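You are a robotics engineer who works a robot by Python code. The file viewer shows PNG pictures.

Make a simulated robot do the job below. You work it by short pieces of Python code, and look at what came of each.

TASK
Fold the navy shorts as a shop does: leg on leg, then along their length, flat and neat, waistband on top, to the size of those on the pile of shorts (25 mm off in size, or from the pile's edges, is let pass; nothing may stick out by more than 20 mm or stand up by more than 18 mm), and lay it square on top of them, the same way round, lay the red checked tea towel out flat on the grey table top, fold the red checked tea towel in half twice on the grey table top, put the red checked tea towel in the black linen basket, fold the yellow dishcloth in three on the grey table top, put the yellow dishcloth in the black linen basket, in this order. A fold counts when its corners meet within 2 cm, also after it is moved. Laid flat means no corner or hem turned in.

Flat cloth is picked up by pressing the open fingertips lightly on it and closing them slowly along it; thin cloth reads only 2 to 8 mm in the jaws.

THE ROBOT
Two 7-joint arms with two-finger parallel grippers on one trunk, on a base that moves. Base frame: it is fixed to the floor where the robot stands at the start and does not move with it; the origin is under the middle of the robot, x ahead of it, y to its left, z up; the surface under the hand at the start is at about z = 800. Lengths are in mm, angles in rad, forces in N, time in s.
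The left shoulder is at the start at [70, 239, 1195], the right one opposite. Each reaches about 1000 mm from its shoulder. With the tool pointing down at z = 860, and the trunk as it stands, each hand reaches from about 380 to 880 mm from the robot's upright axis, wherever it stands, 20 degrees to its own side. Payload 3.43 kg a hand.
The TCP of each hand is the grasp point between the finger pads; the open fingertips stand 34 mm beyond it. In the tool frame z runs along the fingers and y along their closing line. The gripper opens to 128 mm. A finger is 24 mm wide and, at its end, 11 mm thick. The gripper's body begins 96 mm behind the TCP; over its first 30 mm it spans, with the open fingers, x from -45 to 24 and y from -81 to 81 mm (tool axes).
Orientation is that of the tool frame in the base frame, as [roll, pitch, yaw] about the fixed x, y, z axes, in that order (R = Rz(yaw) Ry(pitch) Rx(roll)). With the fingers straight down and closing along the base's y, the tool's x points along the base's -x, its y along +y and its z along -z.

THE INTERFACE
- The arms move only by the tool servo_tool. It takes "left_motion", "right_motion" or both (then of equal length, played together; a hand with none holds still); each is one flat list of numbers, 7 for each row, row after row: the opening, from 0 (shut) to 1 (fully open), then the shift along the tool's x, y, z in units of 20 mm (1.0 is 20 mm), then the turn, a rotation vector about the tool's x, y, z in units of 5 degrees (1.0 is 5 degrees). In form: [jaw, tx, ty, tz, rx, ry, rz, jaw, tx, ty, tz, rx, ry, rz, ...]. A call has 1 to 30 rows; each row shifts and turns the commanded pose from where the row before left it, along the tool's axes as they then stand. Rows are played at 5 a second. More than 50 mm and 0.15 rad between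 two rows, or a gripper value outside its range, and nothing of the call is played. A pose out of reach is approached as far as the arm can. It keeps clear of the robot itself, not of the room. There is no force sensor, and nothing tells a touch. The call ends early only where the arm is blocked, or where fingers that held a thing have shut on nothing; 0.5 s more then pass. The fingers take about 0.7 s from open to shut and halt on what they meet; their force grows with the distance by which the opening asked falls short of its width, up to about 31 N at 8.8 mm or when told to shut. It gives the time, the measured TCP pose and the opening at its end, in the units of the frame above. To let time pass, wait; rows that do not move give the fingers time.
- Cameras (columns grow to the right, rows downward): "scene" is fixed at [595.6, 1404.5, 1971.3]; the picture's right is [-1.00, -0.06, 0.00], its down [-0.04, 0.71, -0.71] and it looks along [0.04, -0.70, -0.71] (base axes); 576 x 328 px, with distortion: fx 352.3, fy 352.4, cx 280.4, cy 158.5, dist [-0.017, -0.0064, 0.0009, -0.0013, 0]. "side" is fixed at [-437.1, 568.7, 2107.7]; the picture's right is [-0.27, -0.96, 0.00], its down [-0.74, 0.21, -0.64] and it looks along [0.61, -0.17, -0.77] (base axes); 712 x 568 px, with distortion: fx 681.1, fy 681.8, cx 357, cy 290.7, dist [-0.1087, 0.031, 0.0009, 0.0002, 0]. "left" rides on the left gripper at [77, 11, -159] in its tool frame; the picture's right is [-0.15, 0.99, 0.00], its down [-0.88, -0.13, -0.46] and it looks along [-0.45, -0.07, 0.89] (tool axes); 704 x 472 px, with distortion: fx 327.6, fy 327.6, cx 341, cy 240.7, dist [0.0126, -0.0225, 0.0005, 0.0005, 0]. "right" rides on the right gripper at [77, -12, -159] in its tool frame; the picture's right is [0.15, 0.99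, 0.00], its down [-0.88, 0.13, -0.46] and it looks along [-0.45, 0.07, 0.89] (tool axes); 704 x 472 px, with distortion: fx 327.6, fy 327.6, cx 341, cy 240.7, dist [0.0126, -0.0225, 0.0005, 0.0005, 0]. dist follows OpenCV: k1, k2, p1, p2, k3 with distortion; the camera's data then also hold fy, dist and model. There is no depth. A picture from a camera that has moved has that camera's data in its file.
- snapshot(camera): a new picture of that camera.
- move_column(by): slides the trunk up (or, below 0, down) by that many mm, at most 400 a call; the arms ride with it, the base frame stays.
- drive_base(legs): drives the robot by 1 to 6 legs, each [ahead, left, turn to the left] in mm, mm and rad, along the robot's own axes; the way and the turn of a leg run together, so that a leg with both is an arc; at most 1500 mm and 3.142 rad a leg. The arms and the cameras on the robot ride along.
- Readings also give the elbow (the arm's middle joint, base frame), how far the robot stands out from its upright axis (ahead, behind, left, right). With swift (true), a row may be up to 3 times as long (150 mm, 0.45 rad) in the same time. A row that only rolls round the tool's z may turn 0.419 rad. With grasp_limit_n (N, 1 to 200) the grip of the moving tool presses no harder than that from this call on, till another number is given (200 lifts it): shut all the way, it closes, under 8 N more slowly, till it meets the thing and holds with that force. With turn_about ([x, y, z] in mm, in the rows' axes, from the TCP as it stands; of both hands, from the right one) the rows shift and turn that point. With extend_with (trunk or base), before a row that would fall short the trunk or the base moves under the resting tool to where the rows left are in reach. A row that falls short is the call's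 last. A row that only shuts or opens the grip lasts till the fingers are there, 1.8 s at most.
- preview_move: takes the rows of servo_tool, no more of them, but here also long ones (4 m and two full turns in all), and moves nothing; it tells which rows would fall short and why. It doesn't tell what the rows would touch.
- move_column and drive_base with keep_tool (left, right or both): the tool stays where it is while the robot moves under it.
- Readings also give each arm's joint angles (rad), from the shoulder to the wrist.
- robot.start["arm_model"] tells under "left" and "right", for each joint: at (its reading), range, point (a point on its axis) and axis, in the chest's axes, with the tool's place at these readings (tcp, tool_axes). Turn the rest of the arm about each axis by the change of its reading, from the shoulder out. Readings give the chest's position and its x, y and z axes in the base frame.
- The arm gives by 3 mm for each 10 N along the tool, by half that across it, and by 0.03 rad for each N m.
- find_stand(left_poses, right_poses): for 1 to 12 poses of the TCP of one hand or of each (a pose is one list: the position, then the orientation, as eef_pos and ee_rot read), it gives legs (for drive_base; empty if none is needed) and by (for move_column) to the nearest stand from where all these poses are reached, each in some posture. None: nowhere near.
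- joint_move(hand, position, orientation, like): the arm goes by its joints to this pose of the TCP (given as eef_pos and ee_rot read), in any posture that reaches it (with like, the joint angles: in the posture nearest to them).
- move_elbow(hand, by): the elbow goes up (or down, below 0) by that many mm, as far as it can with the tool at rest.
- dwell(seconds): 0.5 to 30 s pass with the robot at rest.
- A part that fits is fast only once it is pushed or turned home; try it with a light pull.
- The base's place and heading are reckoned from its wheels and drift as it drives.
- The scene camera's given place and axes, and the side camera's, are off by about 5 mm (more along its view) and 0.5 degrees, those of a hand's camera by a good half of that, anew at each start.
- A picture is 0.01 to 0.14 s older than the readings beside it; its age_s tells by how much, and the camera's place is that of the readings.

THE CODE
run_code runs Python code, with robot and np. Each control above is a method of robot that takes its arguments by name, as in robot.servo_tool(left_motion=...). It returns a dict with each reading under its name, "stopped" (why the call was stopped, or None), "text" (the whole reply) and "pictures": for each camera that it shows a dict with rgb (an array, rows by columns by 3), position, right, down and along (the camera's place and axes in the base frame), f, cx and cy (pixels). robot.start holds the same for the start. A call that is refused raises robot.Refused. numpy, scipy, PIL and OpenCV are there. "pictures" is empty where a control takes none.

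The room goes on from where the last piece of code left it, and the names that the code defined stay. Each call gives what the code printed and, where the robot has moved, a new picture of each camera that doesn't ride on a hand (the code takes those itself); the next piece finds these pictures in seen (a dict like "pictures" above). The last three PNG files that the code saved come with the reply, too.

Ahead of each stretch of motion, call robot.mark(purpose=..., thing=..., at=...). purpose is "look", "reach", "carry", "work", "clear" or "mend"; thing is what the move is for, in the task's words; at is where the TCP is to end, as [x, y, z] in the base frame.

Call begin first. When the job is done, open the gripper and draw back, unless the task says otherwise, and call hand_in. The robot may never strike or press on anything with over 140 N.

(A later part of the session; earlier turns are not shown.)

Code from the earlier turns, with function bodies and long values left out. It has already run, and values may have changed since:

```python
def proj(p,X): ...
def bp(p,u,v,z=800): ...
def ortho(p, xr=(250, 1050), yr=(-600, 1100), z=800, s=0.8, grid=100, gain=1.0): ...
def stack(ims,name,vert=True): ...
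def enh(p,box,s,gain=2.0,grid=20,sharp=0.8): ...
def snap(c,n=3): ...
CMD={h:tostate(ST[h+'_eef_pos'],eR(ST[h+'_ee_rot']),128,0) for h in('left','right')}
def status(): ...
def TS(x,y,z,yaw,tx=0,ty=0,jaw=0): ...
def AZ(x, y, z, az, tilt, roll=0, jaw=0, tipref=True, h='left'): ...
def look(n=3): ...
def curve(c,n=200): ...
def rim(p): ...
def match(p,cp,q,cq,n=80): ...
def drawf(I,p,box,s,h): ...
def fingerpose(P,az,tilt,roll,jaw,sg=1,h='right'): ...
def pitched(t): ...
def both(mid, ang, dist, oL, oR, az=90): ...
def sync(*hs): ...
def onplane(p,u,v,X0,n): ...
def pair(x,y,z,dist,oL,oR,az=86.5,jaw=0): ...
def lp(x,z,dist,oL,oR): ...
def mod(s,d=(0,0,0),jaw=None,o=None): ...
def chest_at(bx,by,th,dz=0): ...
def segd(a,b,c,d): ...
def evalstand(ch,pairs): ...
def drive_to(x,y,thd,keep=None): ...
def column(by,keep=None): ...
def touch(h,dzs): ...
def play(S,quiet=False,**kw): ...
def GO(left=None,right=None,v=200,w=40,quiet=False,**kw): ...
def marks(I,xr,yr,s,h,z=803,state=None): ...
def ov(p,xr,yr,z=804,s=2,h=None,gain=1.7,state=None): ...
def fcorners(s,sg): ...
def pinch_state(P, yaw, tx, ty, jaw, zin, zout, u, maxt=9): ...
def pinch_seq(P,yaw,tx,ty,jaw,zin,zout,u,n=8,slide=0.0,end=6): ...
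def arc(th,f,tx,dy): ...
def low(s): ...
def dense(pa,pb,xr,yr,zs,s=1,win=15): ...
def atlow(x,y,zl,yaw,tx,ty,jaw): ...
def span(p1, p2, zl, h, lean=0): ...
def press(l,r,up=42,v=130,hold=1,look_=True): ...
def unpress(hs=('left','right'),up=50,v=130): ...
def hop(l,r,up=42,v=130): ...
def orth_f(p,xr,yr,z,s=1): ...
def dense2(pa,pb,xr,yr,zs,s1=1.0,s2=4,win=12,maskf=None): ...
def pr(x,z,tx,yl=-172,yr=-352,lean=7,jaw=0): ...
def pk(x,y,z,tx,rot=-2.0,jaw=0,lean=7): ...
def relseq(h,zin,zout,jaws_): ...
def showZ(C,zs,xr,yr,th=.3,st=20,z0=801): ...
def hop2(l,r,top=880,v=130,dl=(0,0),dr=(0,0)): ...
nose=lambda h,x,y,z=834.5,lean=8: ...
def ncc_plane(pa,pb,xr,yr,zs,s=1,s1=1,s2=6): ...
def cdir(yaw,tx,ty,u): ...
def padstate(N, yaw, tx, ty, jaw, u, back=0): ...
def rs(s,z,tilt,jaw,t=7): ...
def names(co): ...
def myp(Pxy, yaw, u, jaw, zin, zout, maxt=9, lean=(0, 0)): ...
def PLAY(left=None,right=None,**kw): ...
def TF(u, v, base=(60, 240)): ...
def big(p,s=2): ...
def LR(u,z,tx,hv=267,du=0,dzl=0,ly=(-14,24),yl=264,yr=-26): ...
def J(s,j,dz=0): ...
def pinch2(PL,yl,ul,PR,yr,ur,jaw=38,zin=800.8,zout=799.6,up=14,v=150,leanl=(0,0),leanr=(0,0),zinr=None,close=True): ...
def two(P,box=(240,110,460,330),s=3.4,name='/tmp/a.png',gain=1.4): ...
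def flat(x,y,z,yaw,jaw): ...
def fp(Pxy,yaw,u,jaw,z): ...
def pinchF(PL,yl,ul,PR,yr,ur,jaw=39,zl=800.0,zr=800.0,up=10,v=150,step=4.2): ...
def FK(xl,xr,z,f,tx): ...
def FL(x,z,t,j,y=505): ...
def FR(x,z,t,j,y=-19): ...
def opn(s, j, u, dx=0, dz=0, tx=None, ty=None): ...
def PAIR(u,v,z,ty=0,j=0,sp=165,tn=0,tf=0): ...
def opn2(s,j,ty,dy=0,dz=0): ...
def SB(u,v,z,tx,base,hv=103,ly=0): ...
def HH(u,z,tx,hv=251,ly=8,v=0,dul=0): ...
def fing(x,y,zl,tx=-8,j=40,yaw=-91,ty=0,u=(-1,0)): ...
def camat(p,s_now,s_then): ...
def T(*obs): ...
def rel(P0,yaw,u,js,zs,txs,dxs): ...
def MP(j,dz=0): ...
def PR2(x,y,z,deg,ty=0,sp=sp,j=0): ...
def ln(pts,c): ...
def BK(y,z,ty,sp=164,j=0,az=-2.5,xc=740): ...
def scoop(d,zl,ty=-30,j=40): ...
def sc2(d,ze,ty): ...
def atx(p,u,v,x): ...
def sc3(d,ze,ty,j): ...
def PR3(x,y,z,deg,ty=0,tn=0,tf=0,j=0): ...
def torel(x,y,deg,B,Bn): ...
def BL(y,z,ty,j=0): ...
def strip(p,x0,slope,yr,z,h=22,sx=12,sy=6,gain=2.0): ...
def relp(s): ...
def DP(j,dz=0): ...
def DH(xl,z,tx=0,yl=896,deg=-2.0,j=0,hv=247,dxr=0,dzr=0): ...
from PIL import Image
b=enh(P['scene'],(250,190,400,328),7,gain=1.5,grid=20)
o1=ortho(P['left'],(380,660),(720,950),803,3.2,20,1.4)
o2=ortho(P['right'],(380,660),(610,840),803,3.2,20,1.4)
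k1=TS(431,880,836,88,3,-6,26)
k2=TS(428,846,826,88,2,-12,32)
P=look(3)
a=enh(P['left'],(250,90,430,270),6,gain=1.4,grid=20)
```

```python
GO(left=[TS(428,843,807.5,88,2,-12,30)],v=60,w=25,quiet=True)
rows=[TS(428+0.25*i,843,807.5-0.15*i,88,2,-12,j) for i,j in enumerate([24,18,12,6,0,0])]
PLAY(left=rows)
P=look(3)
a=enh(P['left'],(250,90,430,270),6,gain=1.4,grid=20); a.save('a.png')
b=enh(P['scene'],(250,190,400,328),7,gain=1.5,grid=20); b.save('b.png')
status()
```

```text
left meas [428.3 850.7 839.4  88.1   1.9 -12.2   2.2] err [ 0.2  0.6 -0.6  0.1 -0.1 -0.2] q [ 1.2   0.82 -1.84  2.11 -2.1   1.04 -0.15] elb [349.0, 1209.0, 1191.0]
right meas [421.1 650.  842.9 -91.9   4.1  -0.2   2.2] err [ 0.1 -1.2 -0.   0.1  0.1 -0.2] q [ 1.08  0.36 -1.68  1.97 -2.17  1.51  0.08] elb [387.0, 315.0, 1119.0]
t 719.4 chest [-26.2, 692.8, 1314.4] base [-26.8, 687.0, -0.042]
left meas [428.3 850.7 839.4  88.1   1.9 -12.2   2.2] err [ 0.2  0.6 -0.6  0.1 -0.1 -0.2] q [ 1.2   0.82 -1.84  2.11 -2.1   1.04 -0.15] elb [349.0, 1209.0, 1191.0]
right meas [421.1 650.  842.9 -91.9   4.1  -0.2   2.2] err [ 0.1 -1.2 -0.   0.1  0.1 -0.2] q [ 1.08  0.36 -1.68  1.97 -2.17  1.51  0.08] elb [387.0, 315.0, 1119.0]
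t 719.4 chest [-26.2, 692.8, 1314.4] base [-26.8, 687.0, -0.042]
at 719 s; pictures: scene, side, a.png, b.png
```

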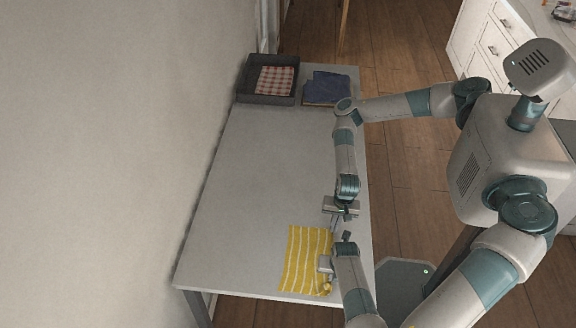

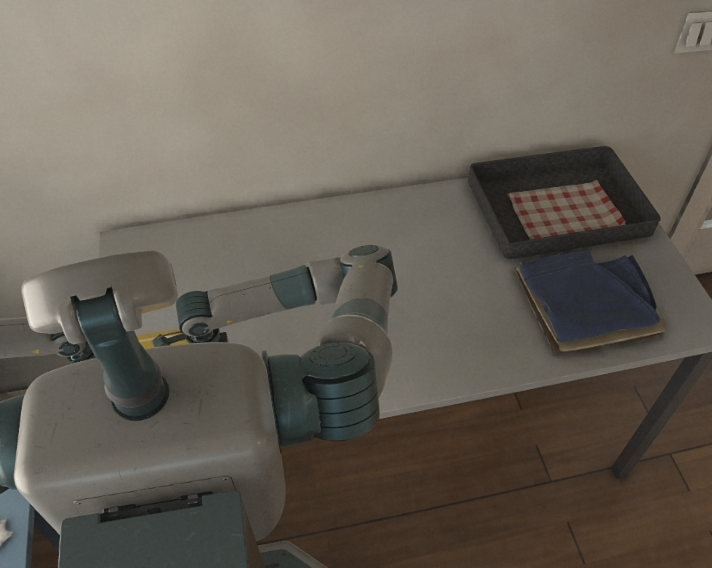

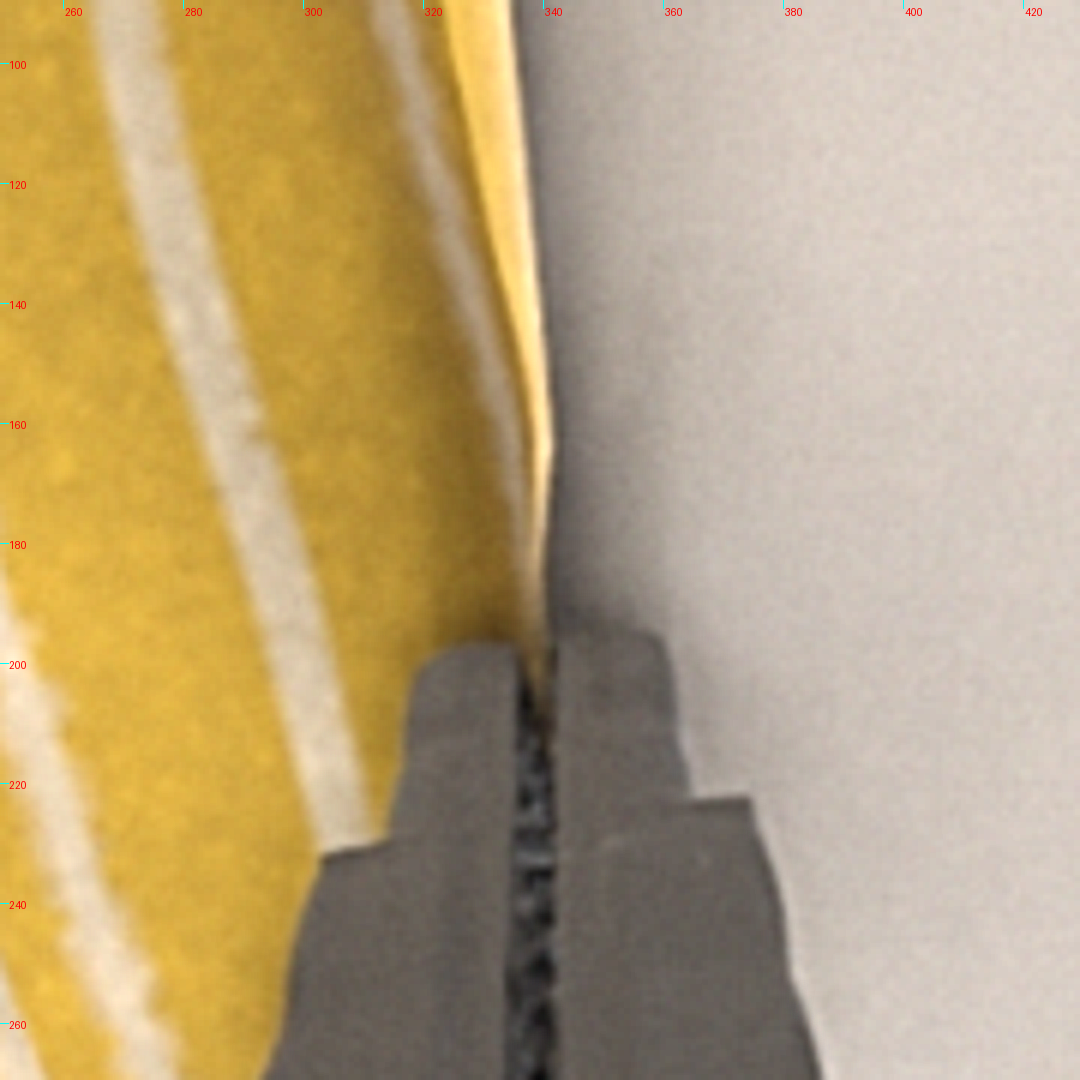

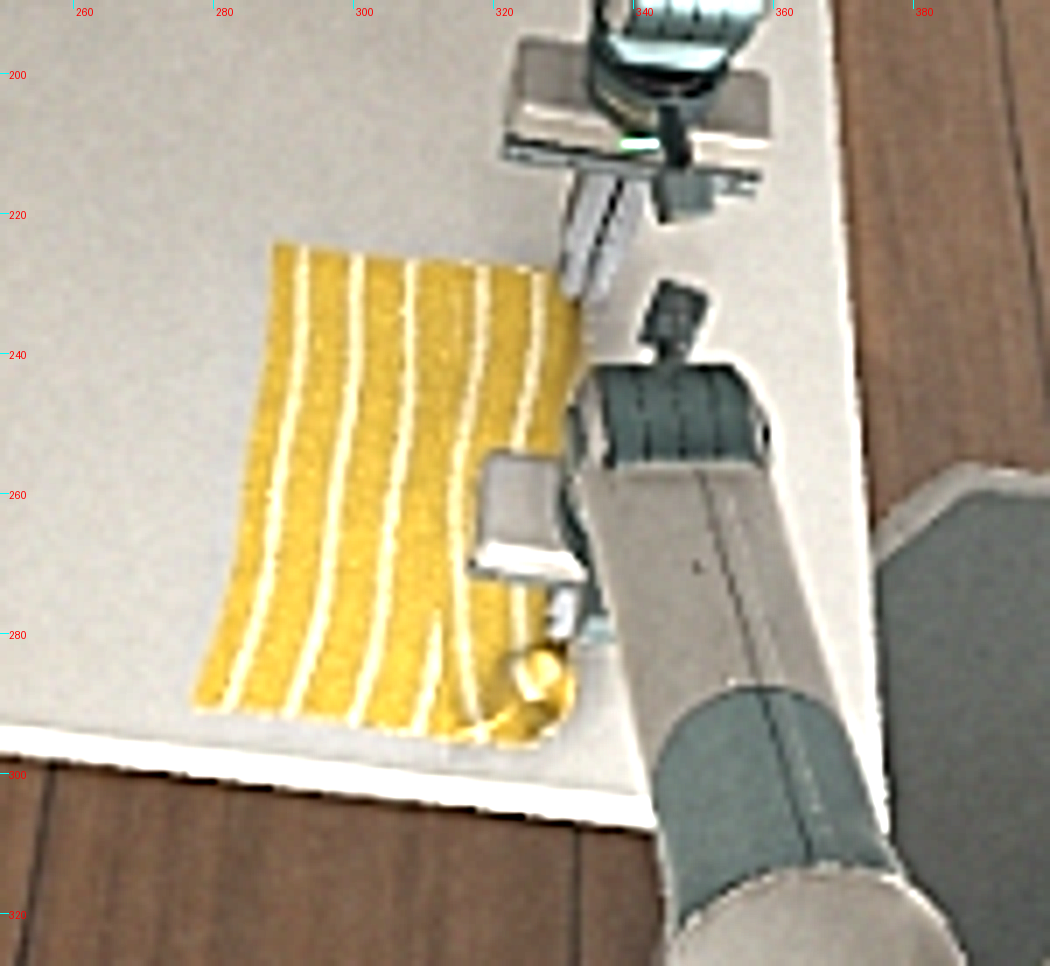

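```python
robot.mark(purpose='work',thing='yellow dishcloth',at=[600,850,840])
def PA(x,z,tx,dxl=7,dzl=2,j=0):
    return TS(x+dxl,843,z+dzl,88,tx,-12,j),TS(x,651,z,-92,tx,0,j)
ks=[PA(440,836,4,6,0),PA(466,866,3),PA(492,883,0)]
GO(left=[k[0] for k in ks],right=[k[1] for k in ks],v=70,w=25,quiet=True)
P=look(3)
two(P,box=(180,40,520,330),s=2.2,name='a.png')
b=enh(P['scene'],(250,170,400,320),7,gain=1.5,grid=20); b.save('b.png')
status()
```

```text
left meas [498.7 850.3 917.8  88.1   0.1 -12.    2.2] err [-0.3  0.2 -0.5  0.1  0.1  0. ] q [ 1.36  0.8  -1.77  2.   -1.79  1.12 -0.34] elb [372.0, 1201.0, 1243.0]
right meas [492.5 650.3 916.8 -92.    0.1  -0.    2.2] err [ 0.5 -0.7 -0.2  0.   0.1 -0. ] q [ 1.22  0.35 -1.56  1.83 -1.92  1.55 -0.09] elb [414.0, 320.0, 1173.0]
t 721.7 chest [-25.6, 692.7, 1315.7] base [-26.8, 687.0, -0.042]
at 722 s; pictures: scene, side, a.png, b.png
```

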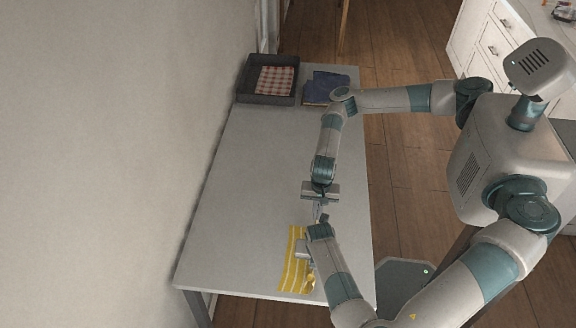

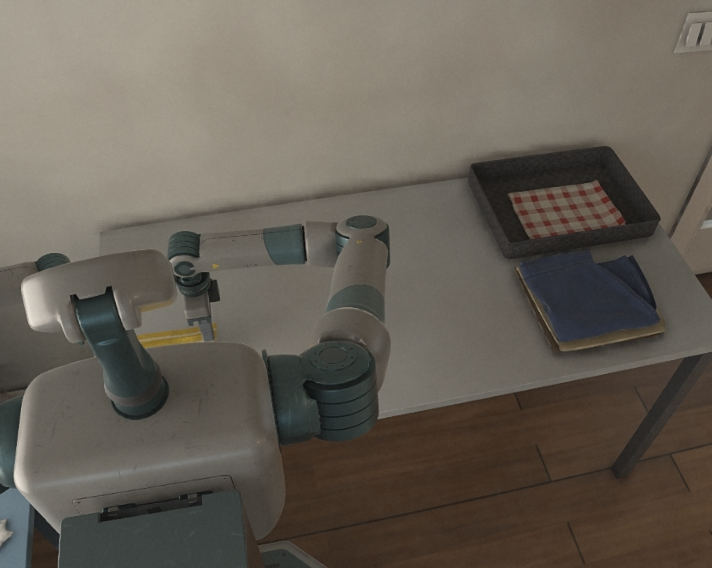

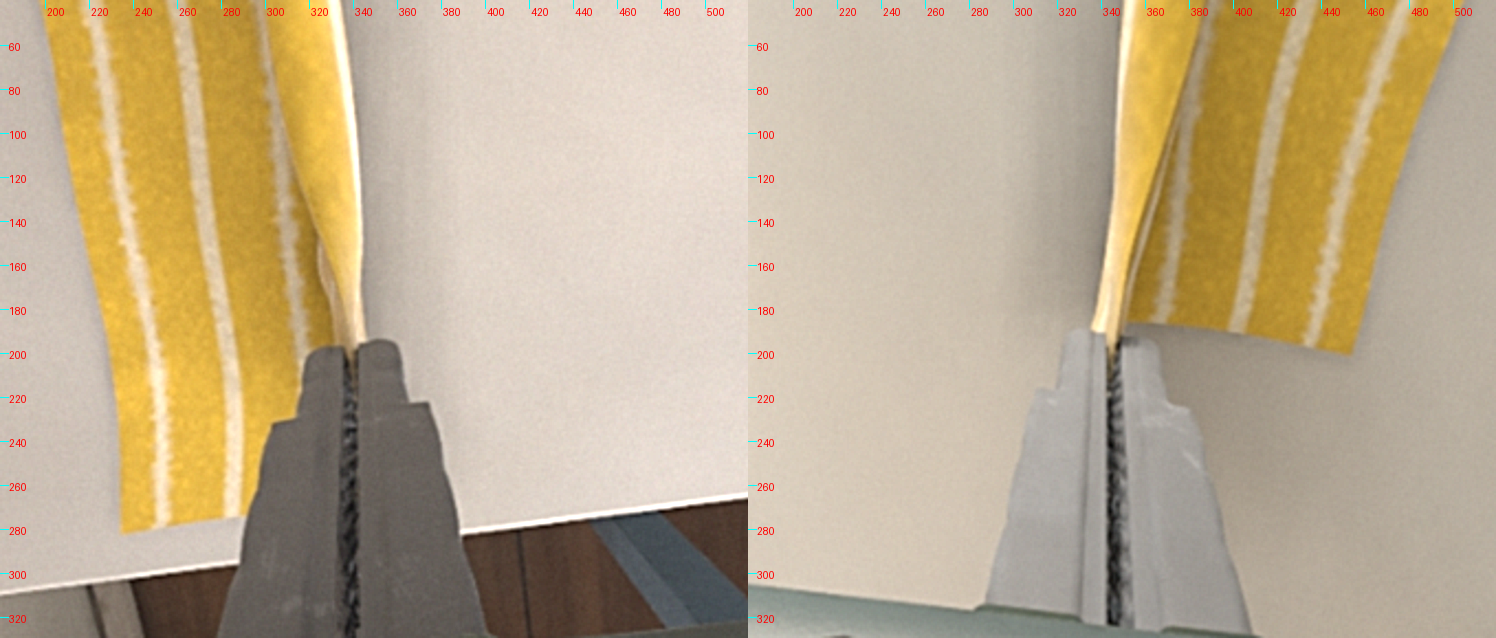

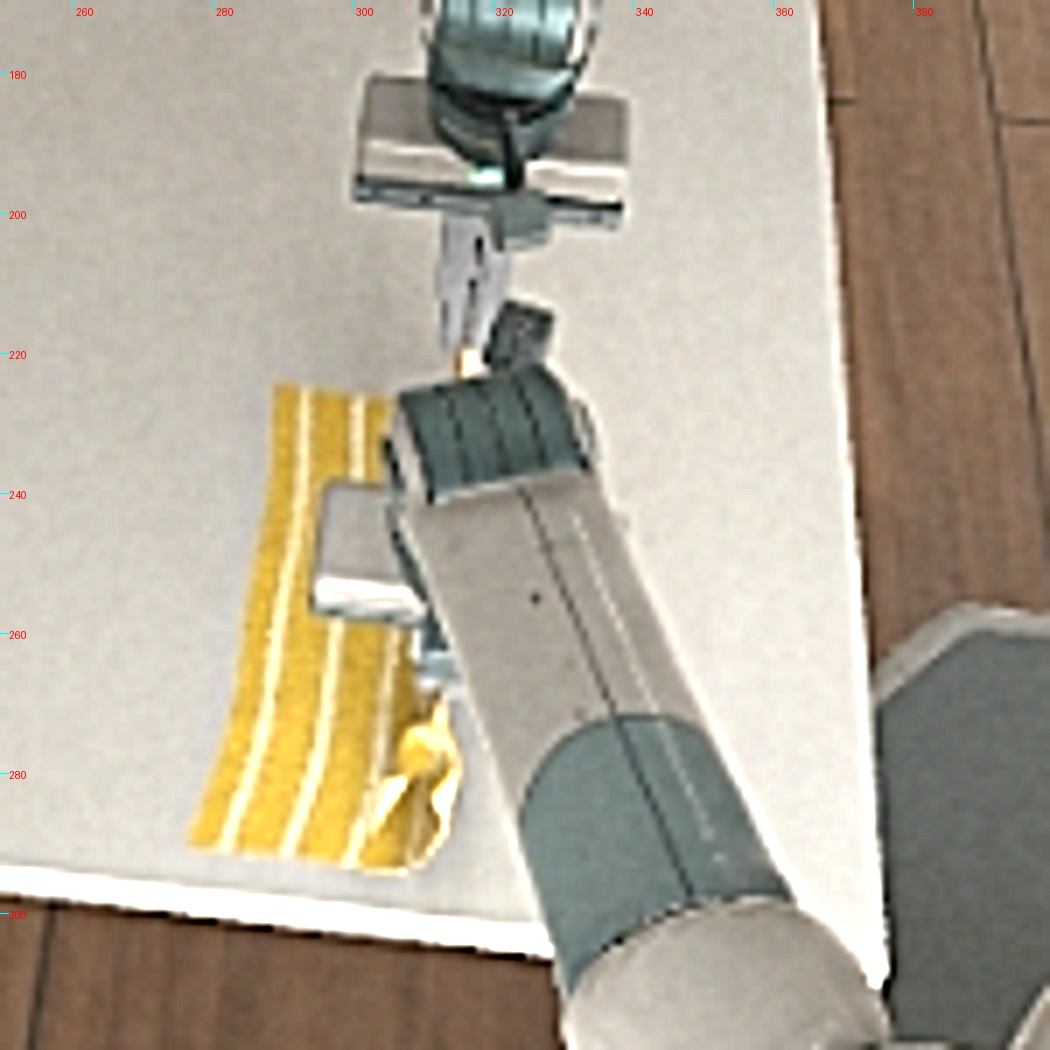

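```python
ps=snap('scene',12)
b=enh(ps,(285,255,330,305),20,gain=1.15,grid=5); b.save('b.png')
for X in [(499,843,885),(499,843,900),(505,900,900),(505,905,801),(521,905,801),(521,905,815),(540,905,815)]:
    print(X,proj(ps,X))
stack([big(P['left'],1.3),big(P['right'],1.3)],'a.png',False)
```

```text
(499, 843, 885) [316.52 267.6 ]
(499, 843, 900) [316.9  265.43]
(505, 900, 900) [315.3  281.95]
(505, 905, 801) [312.98 296.49]
(521, 905, 801) [308.22 296.23]
(521, 905, 815) [308.5  294.49]
(540, 905, 815) [302.8  294.18]
at 722 s; pictures: b.png, a.png
```

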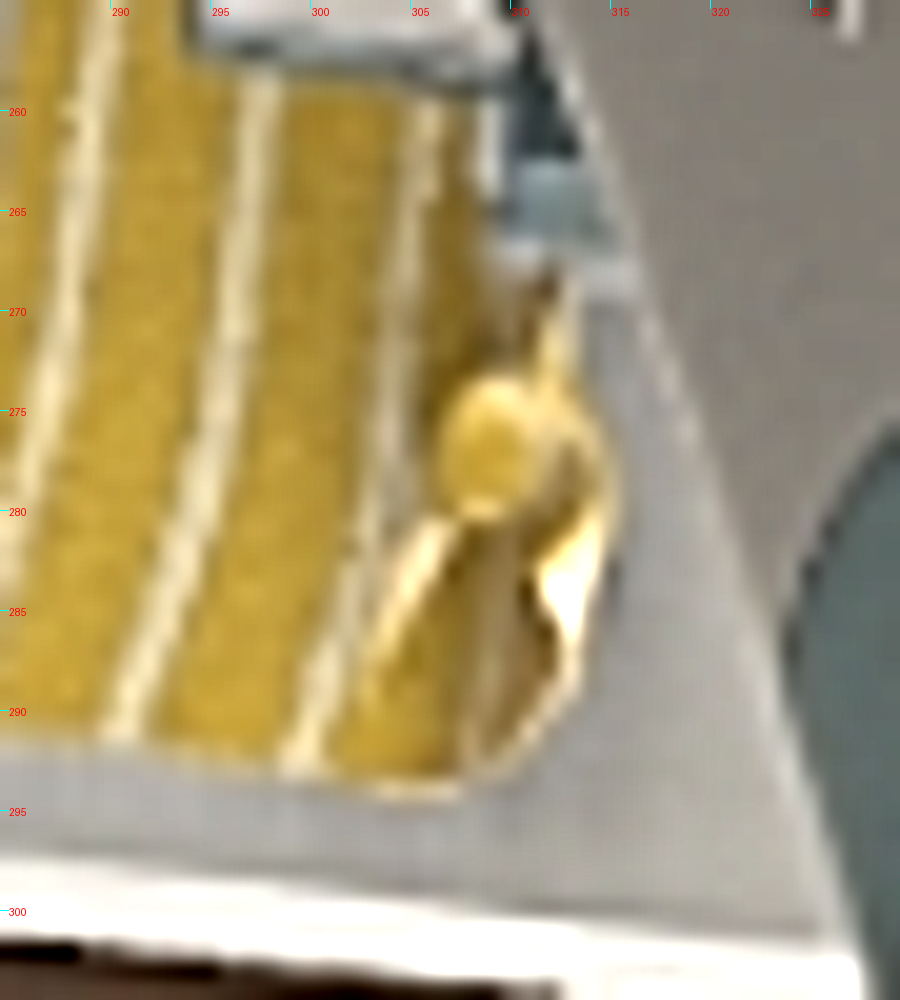

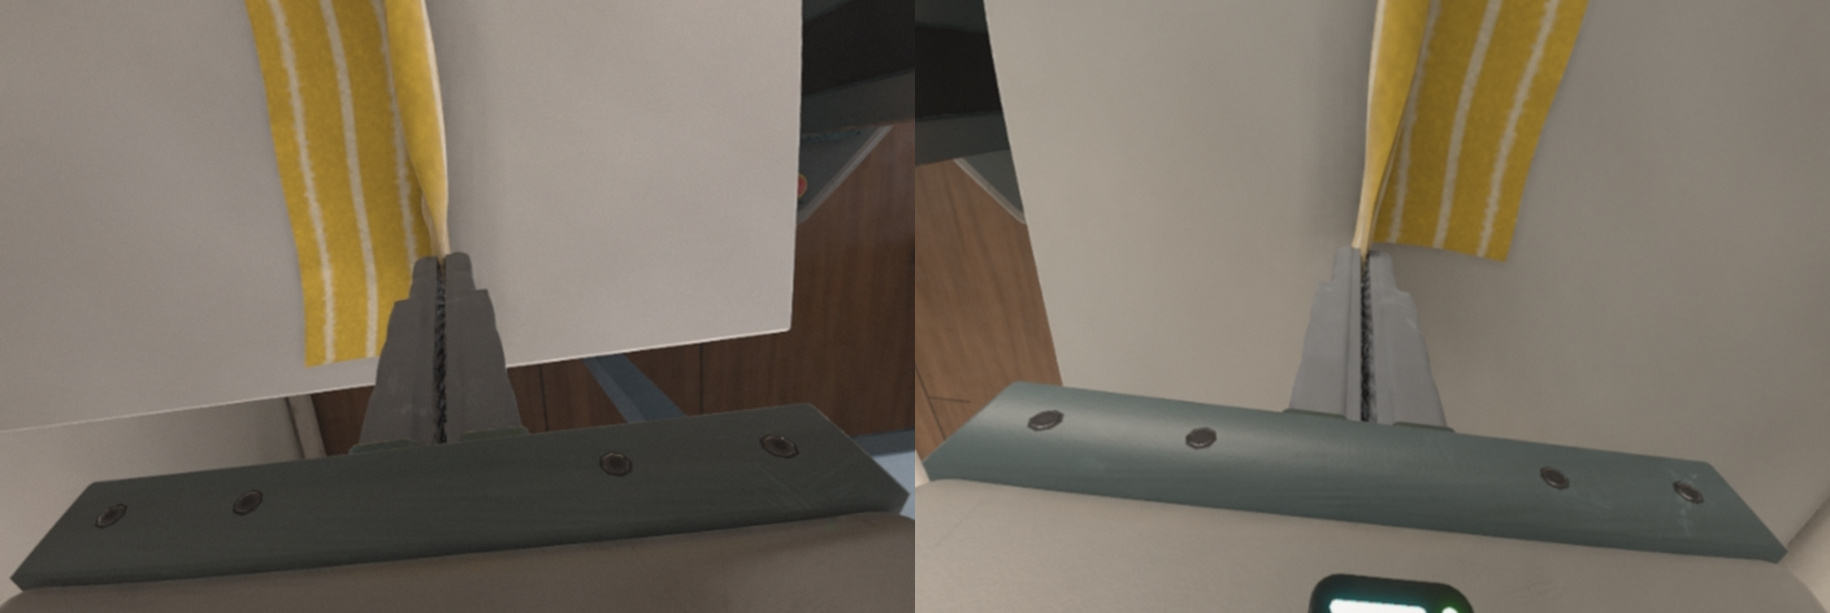

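```python
robot.mark(purpose='mend',thing='yellow dishcloth',at=[517,850,858])
ks=[PA(528,884,0),PA(553,875,0),PA(548,862,0),PA(530,840,0),PA(512,823,0,7,0)]
GO(left=[k[0] for k in ks],right=[k[1] for k in ks],v=70,w=25,quiet=True)
P=look(3)
two(P,box=(180,40,520,330),s=2.2,name='a.png')
ps=snap('scene',10)
b=enh(ps,(275,250,335,305),17,gain=1.15,grid=5); b.save('b.png')
status()
```

```text
left meas [518.6 850.4 855.7  88.1   0.1 -12.    2.2] err [-0.4  0.3 -0.6  0.1  0.1  0. ] q [ 1.29  0.74 -1.81  1.85 -1.83  1.02 -0.41] elb [379.0, 1183.0, 1214.0]
right meas [512.5 650.5 856.7 -92.    0.1  -0.    2.2] err [ 0.5 -0.5 -0.3  0.   0.1 -0. ] q [ 1.16  0.32 -1.61  1.68 -1.98  1.45 -0.18] elb [407.0, 331.0, 1148.0]
t 724.6 chest [-25.6, 692.8, 1315.0] base [-26.8, 687.0, -0.042]
at 725 s; pictures: scene, side, a.png, b.png
```

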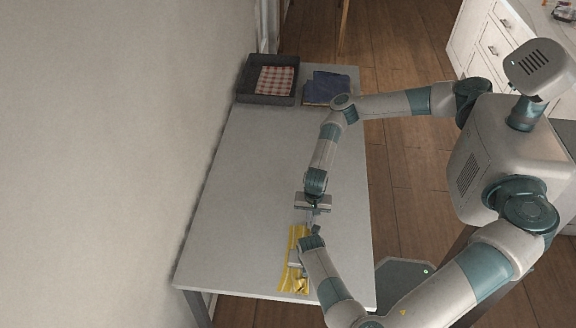

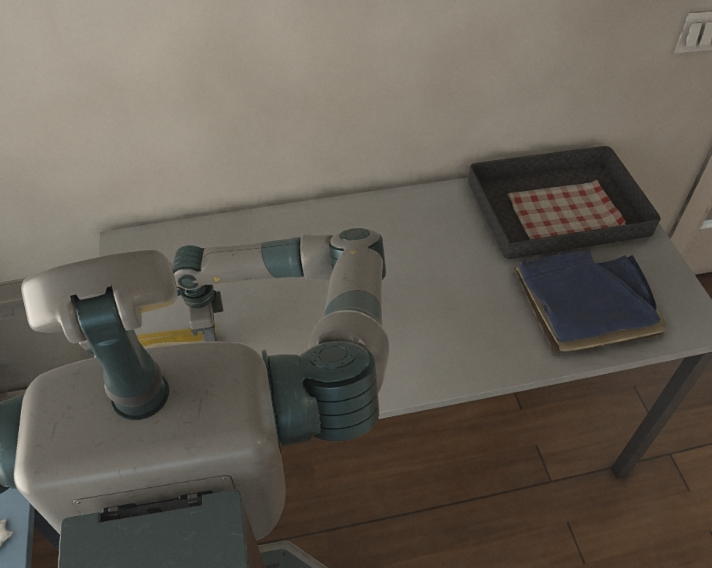

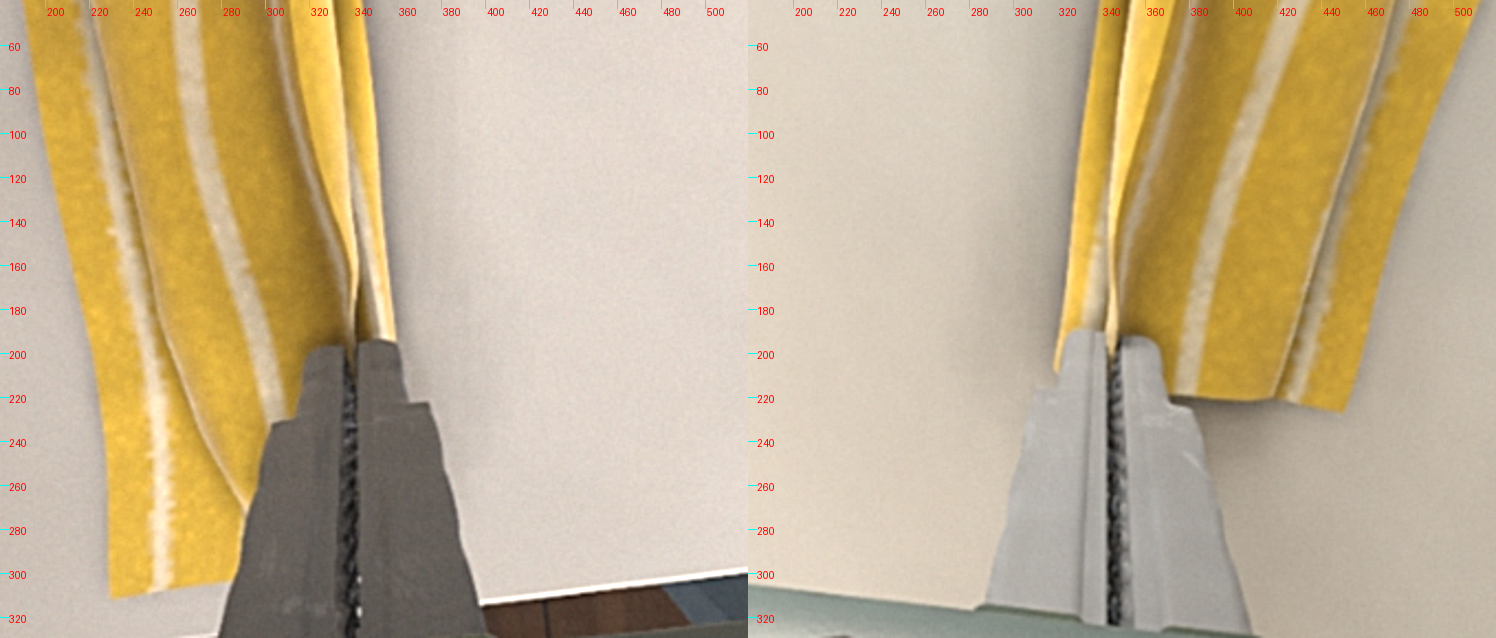

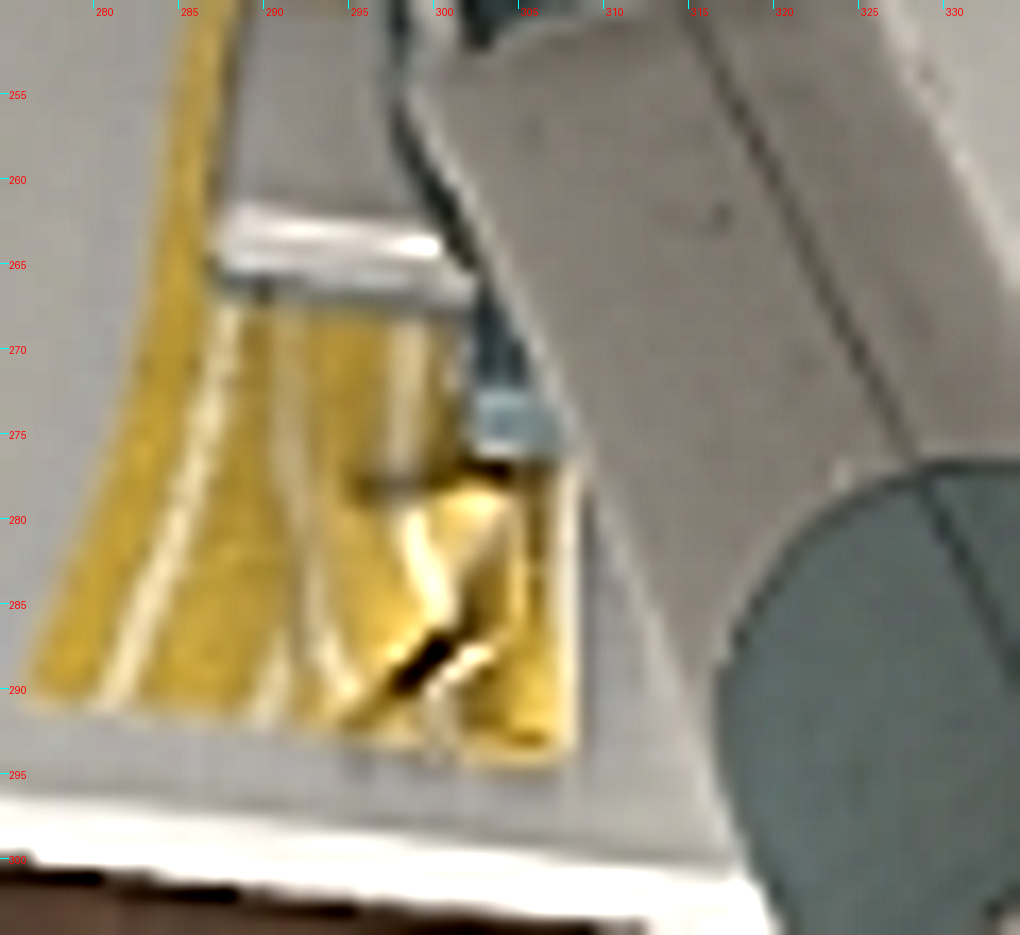

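```python
robot.mark(purpose='mend',thing='yellow dishcloth',at=[525,945,875])
s0=CMD['left'].copy()
PLAY(left=[J(s0,8,0.3),J(s0,14,0.6),J(s0,16,1.0)])
GO(left=[TS(519,846,852,88,0,-14,16),TS(525,925,848,88,0,-32,22)],v=110,w=30,quiet=True)
PA1=look(4)
a=enh(PA1['left'],(240,60,420,240),6,gain=1.3,grid=20); a.save('a.png')
ps=snap('scene',10)
b=enh(ps,(275,250,335,305),17,gain=1.15,grid=5); b.save('b.png')
status()
```

```text
left meas [519.1 850.4 856.4  88.1  -0.  -12.2  16.9] err [ 0.1  0.3 -0.9  0.1 -0.  -0.2] q [ 1.29  0.74 -1.81  1.84 -1.82  1.02 -0.42] elb [379.0, 1183.0, 1214.0]
right meas [512.7 650.4 856.8 -91.9   0.1  -0.    2.2] err [ 0.7 -0.6 -0.2  0.1  0.1 -0. ] q [ 1.16  0.32 -1.61  1.68 -1.98  1.45 -0.18] elb [407.0, 331.0, 1148.0]
t 726.0 chest [-25.5, 692.8, 1314.9] base [-26.8, 687.0, -0.042]
left meas [524.9 944.  876.   88.    0.1 -32.1  23. ] err [-0.1  1.  -0.8 -0.   0.1 -0.1] q [ 1.16  1.03 -1.65  1.74 -1.36  0.82 -1.07] elb [286.0, 1272.0, 1214.0]
right meas [512.7 650.3 856.7 -92.    0.1  -0.    2.2] err [ 0.7 -0.7 -0.3  0.   0.1 -0. ] q [ 1.16  0.32 -1.61  1.68 -1.98  1.45 -0.18] elb [407.0, 331.0, 1148.0]
t 728.1 chest [-25.8, 693.3, 1314.9] base [-26.8, 687.0, -0.042]
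at 728 s; pictures: scene, side, a.png, b.png
```

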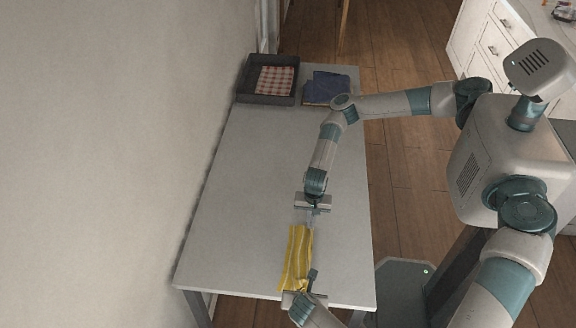

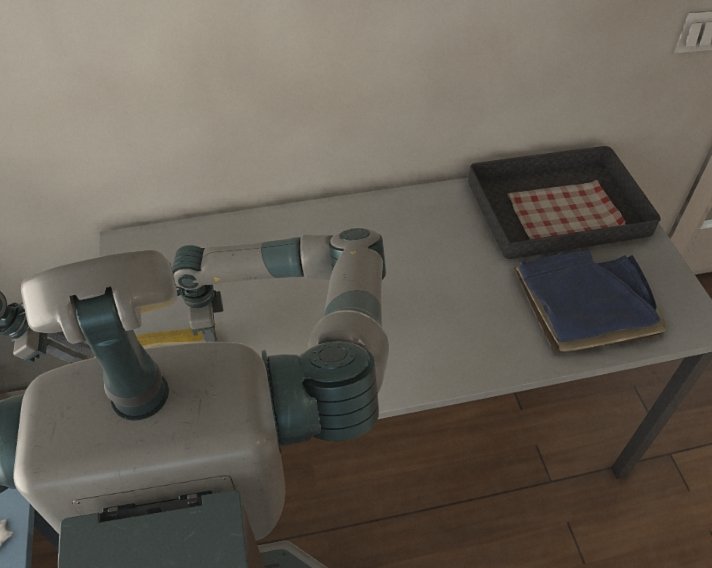

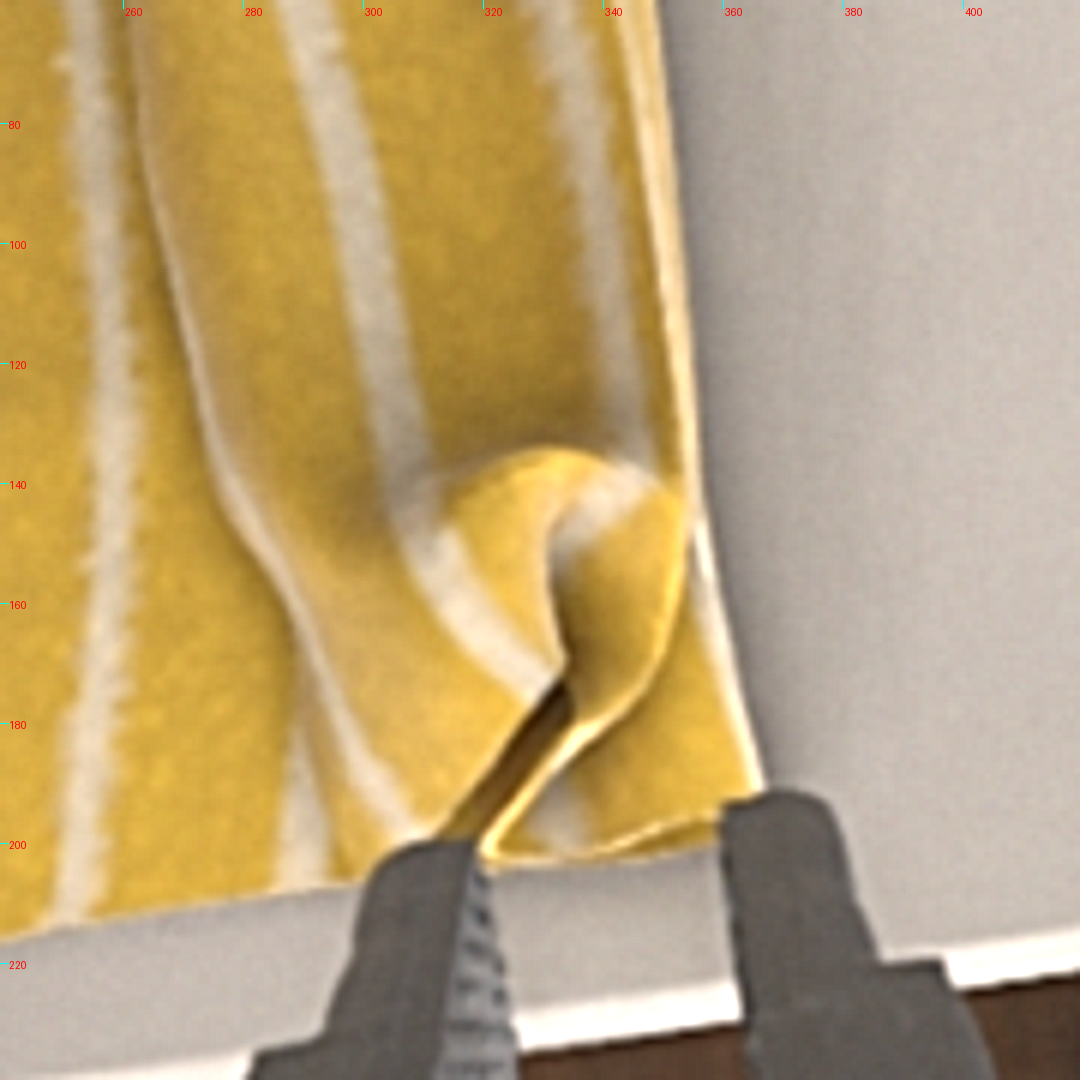

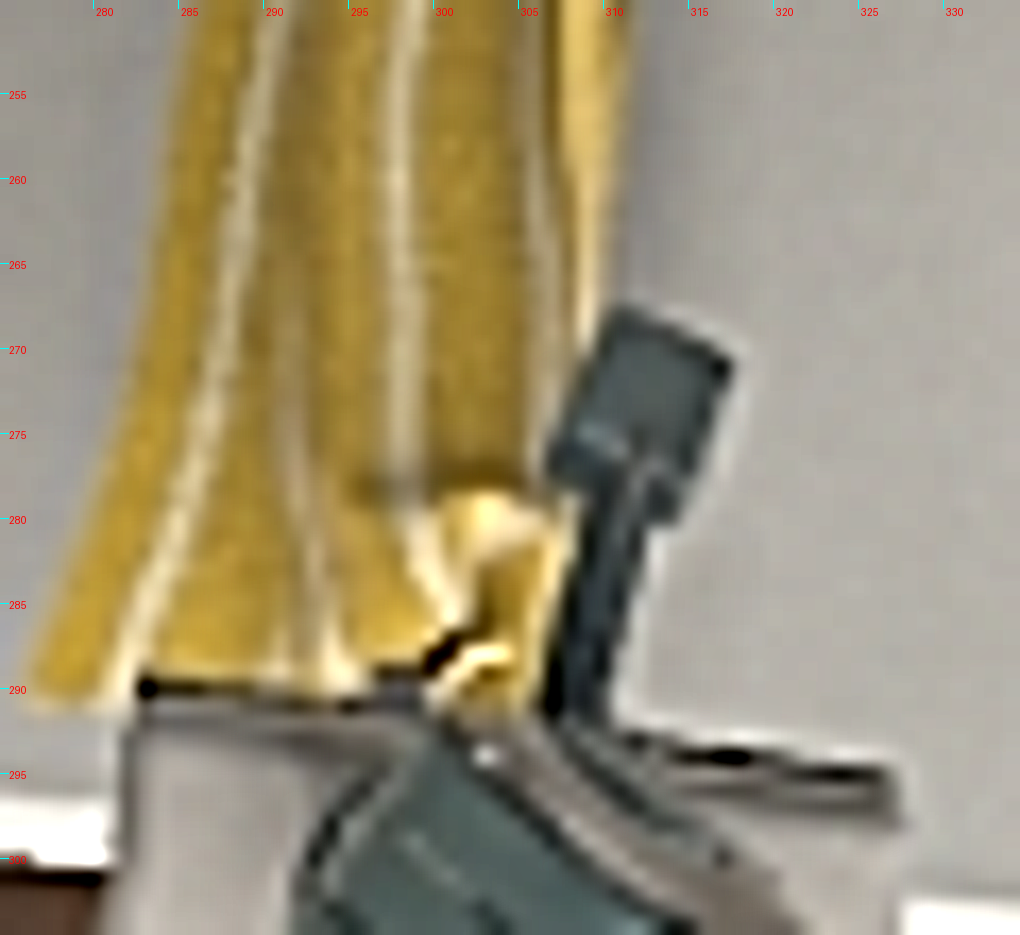

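```python
o=ortho(PA1['left'],(460,630),(800,940),805,6,10,1.3); o.save('a.png')
print(PA1['left']['position'])
for nm,uv in dict(apex=(331,135),mouth=(333,171),ridge=(336,180),zturn=(320,202),B=(366,190),s4=(333,197),s1=(306,197),hem=(296,200)).items():
    print(nm,[np.round(bp(PA1['left'],*uv,z)[:2],0).tolist() for z in (803,813,825)])
big(PA1['left'],2).save('b.png')
```

```text
[ 510.12  959.18 1047.65]
apex [[526.0, 855.0], [525.0, 860.0], [524.0, 865.0]]
mouth [[528.0, 884.0], [528.0, 887.0], [527.0, 890.0]]
ridge [[527.0, 891.0], [527.0, 894.0], [526.0, 897.0]]
zturn [[542.0, 906.0], [541.0, 908.0], [539.0, 910.0]]
B [[506.0, 903.0], [506.0, 905.0], [506.0, 908.0]]
s4 [[532.0, 904.0], [531.0, 906.0], [530.0, 909.0]]
s1 [[552.0, 900.0], [550.0, 902.0], [548.0, 905.0]]
hem [[560.0, 901.0], [558.0, 903.0], [556.0, 906.0]]
at 728 s; pictures: a.png, b.png
```

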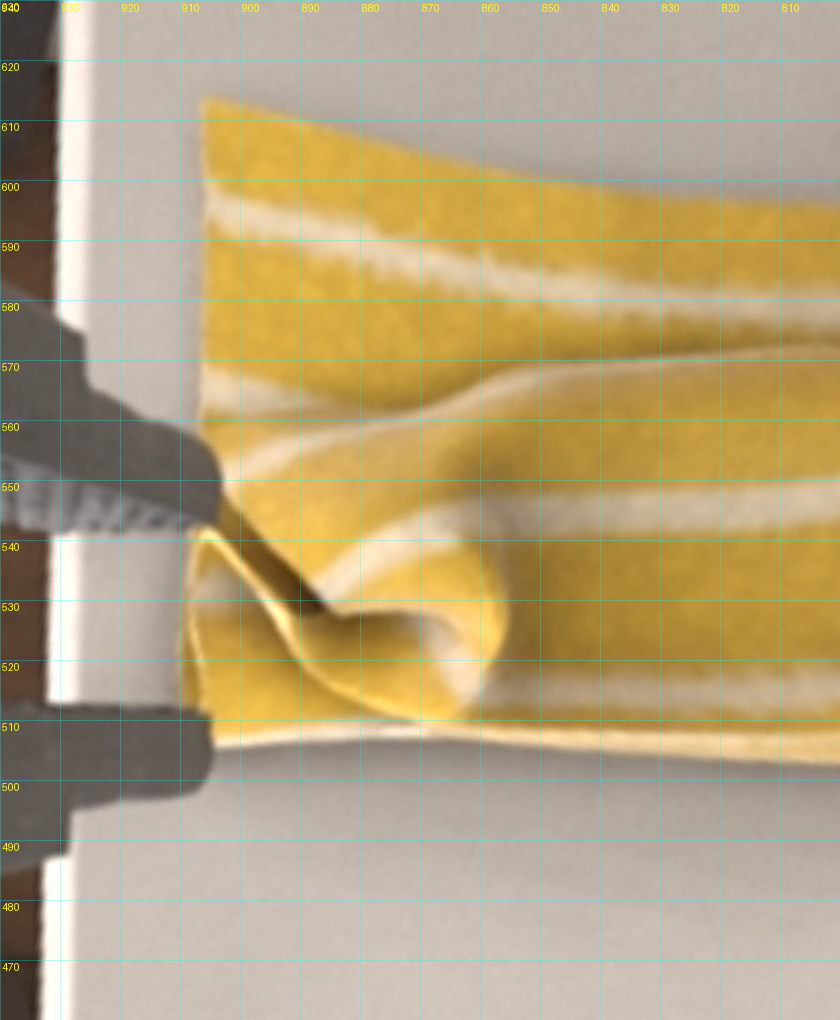

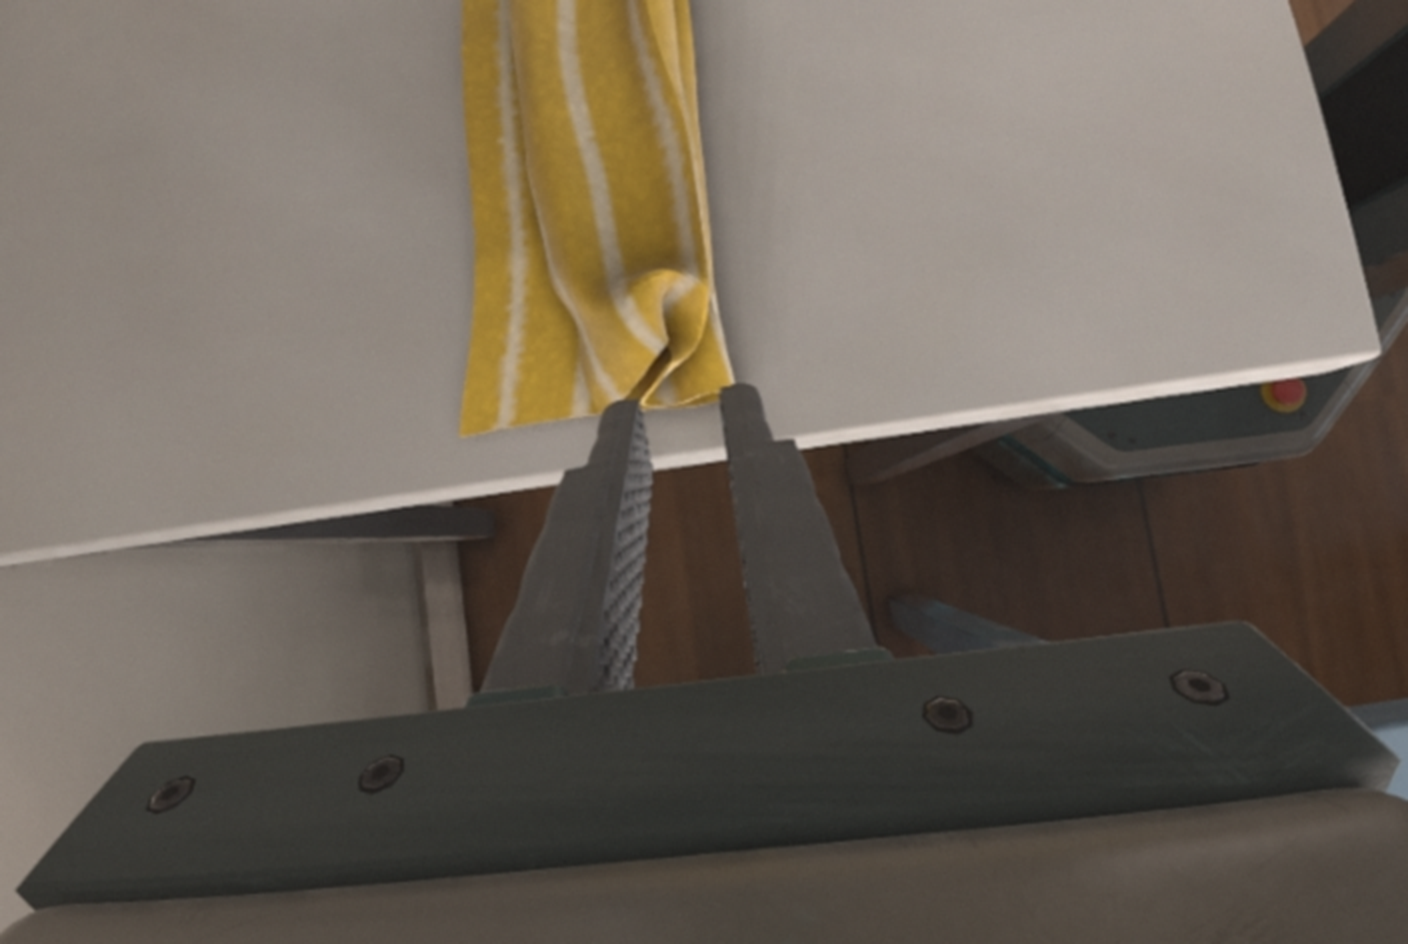

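```python
robot.mark(purpose='mend',thing='yellow dishcloth',at=[531,890,836])
GO(left=[TS(531,895,838,88,0,-8,21),TS(531,888,822,88,0,-3,21)],v=100,w=35,quiet=True)
GO(left=[TS(531,888,801.8,88,0,-3,21)],v=35,w=35,quiet=True)
PB0=look(2)
rows=[TS(531,888+0.1*(i%2),801.8-0.15*(i%2),88,0,-3,j) for i,j in enumerate([27,33,39,45,51,57,63])]
PLAY(left=rows)
PB1=look(3)
stack([enh(PB0['left'],(240,120,440,300),4,gain=1.3,grid=20),enh(PB1['left'],(240,120,440,300),4,gain=1.3,grid=20)],'a.png',False)
status()
```

```text
left meas [531.3 889.8 837.8  87.9   0.7  -3.1  62.3] err [ 0.3  0.   2.  -0.1  0.7 -0.1] q [ 1.3   0.72 -1.86  1.79 -1.88  1.12 -0.41] elb [384.0, 1177.0, 1215.0]
right meas [512.5 650.2 856.9 -91.9   0.1  -0.    2.2] err [ 0.5 -0.8 -0.1  0.1  0.1 -0. ] q [ 1.16  0.32 -1.61  1.68 -1.98  1.45 -0.18] elb [407.0, 331.0, 1148.0]
t 732.5 chest [-26.4, 692.4, 1314.7] base [-26.8, 687.0, -0.042]
left meas [531.3 889.8 837.8  87.9   0.7  -3.1  62.3] err [ 0.3  0.   2.  -0.1  0.7 -0.1] q [ 1.3   0.72 -1.86  1.79 -1.88  1.12 -0.41] elb [384.0, 1177.0, 1215.0]
right meas [512.5 650.2 856.9 -91.9   0.1  -0.    2.2] err [ 0.5 -0.8 -0.1  0.1  0.1 -0. ] q [ 1.16  0.32 -1.61  1.68 -1.98  1.45 -0.18] elb [407.0, 331.0, 1148.0]
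t 732.5 chest [-26.4, 692.4, 1314.7] base [-26.8, 687.0, -0.042]
at 733 s; pictures: scene, side, a.png
```

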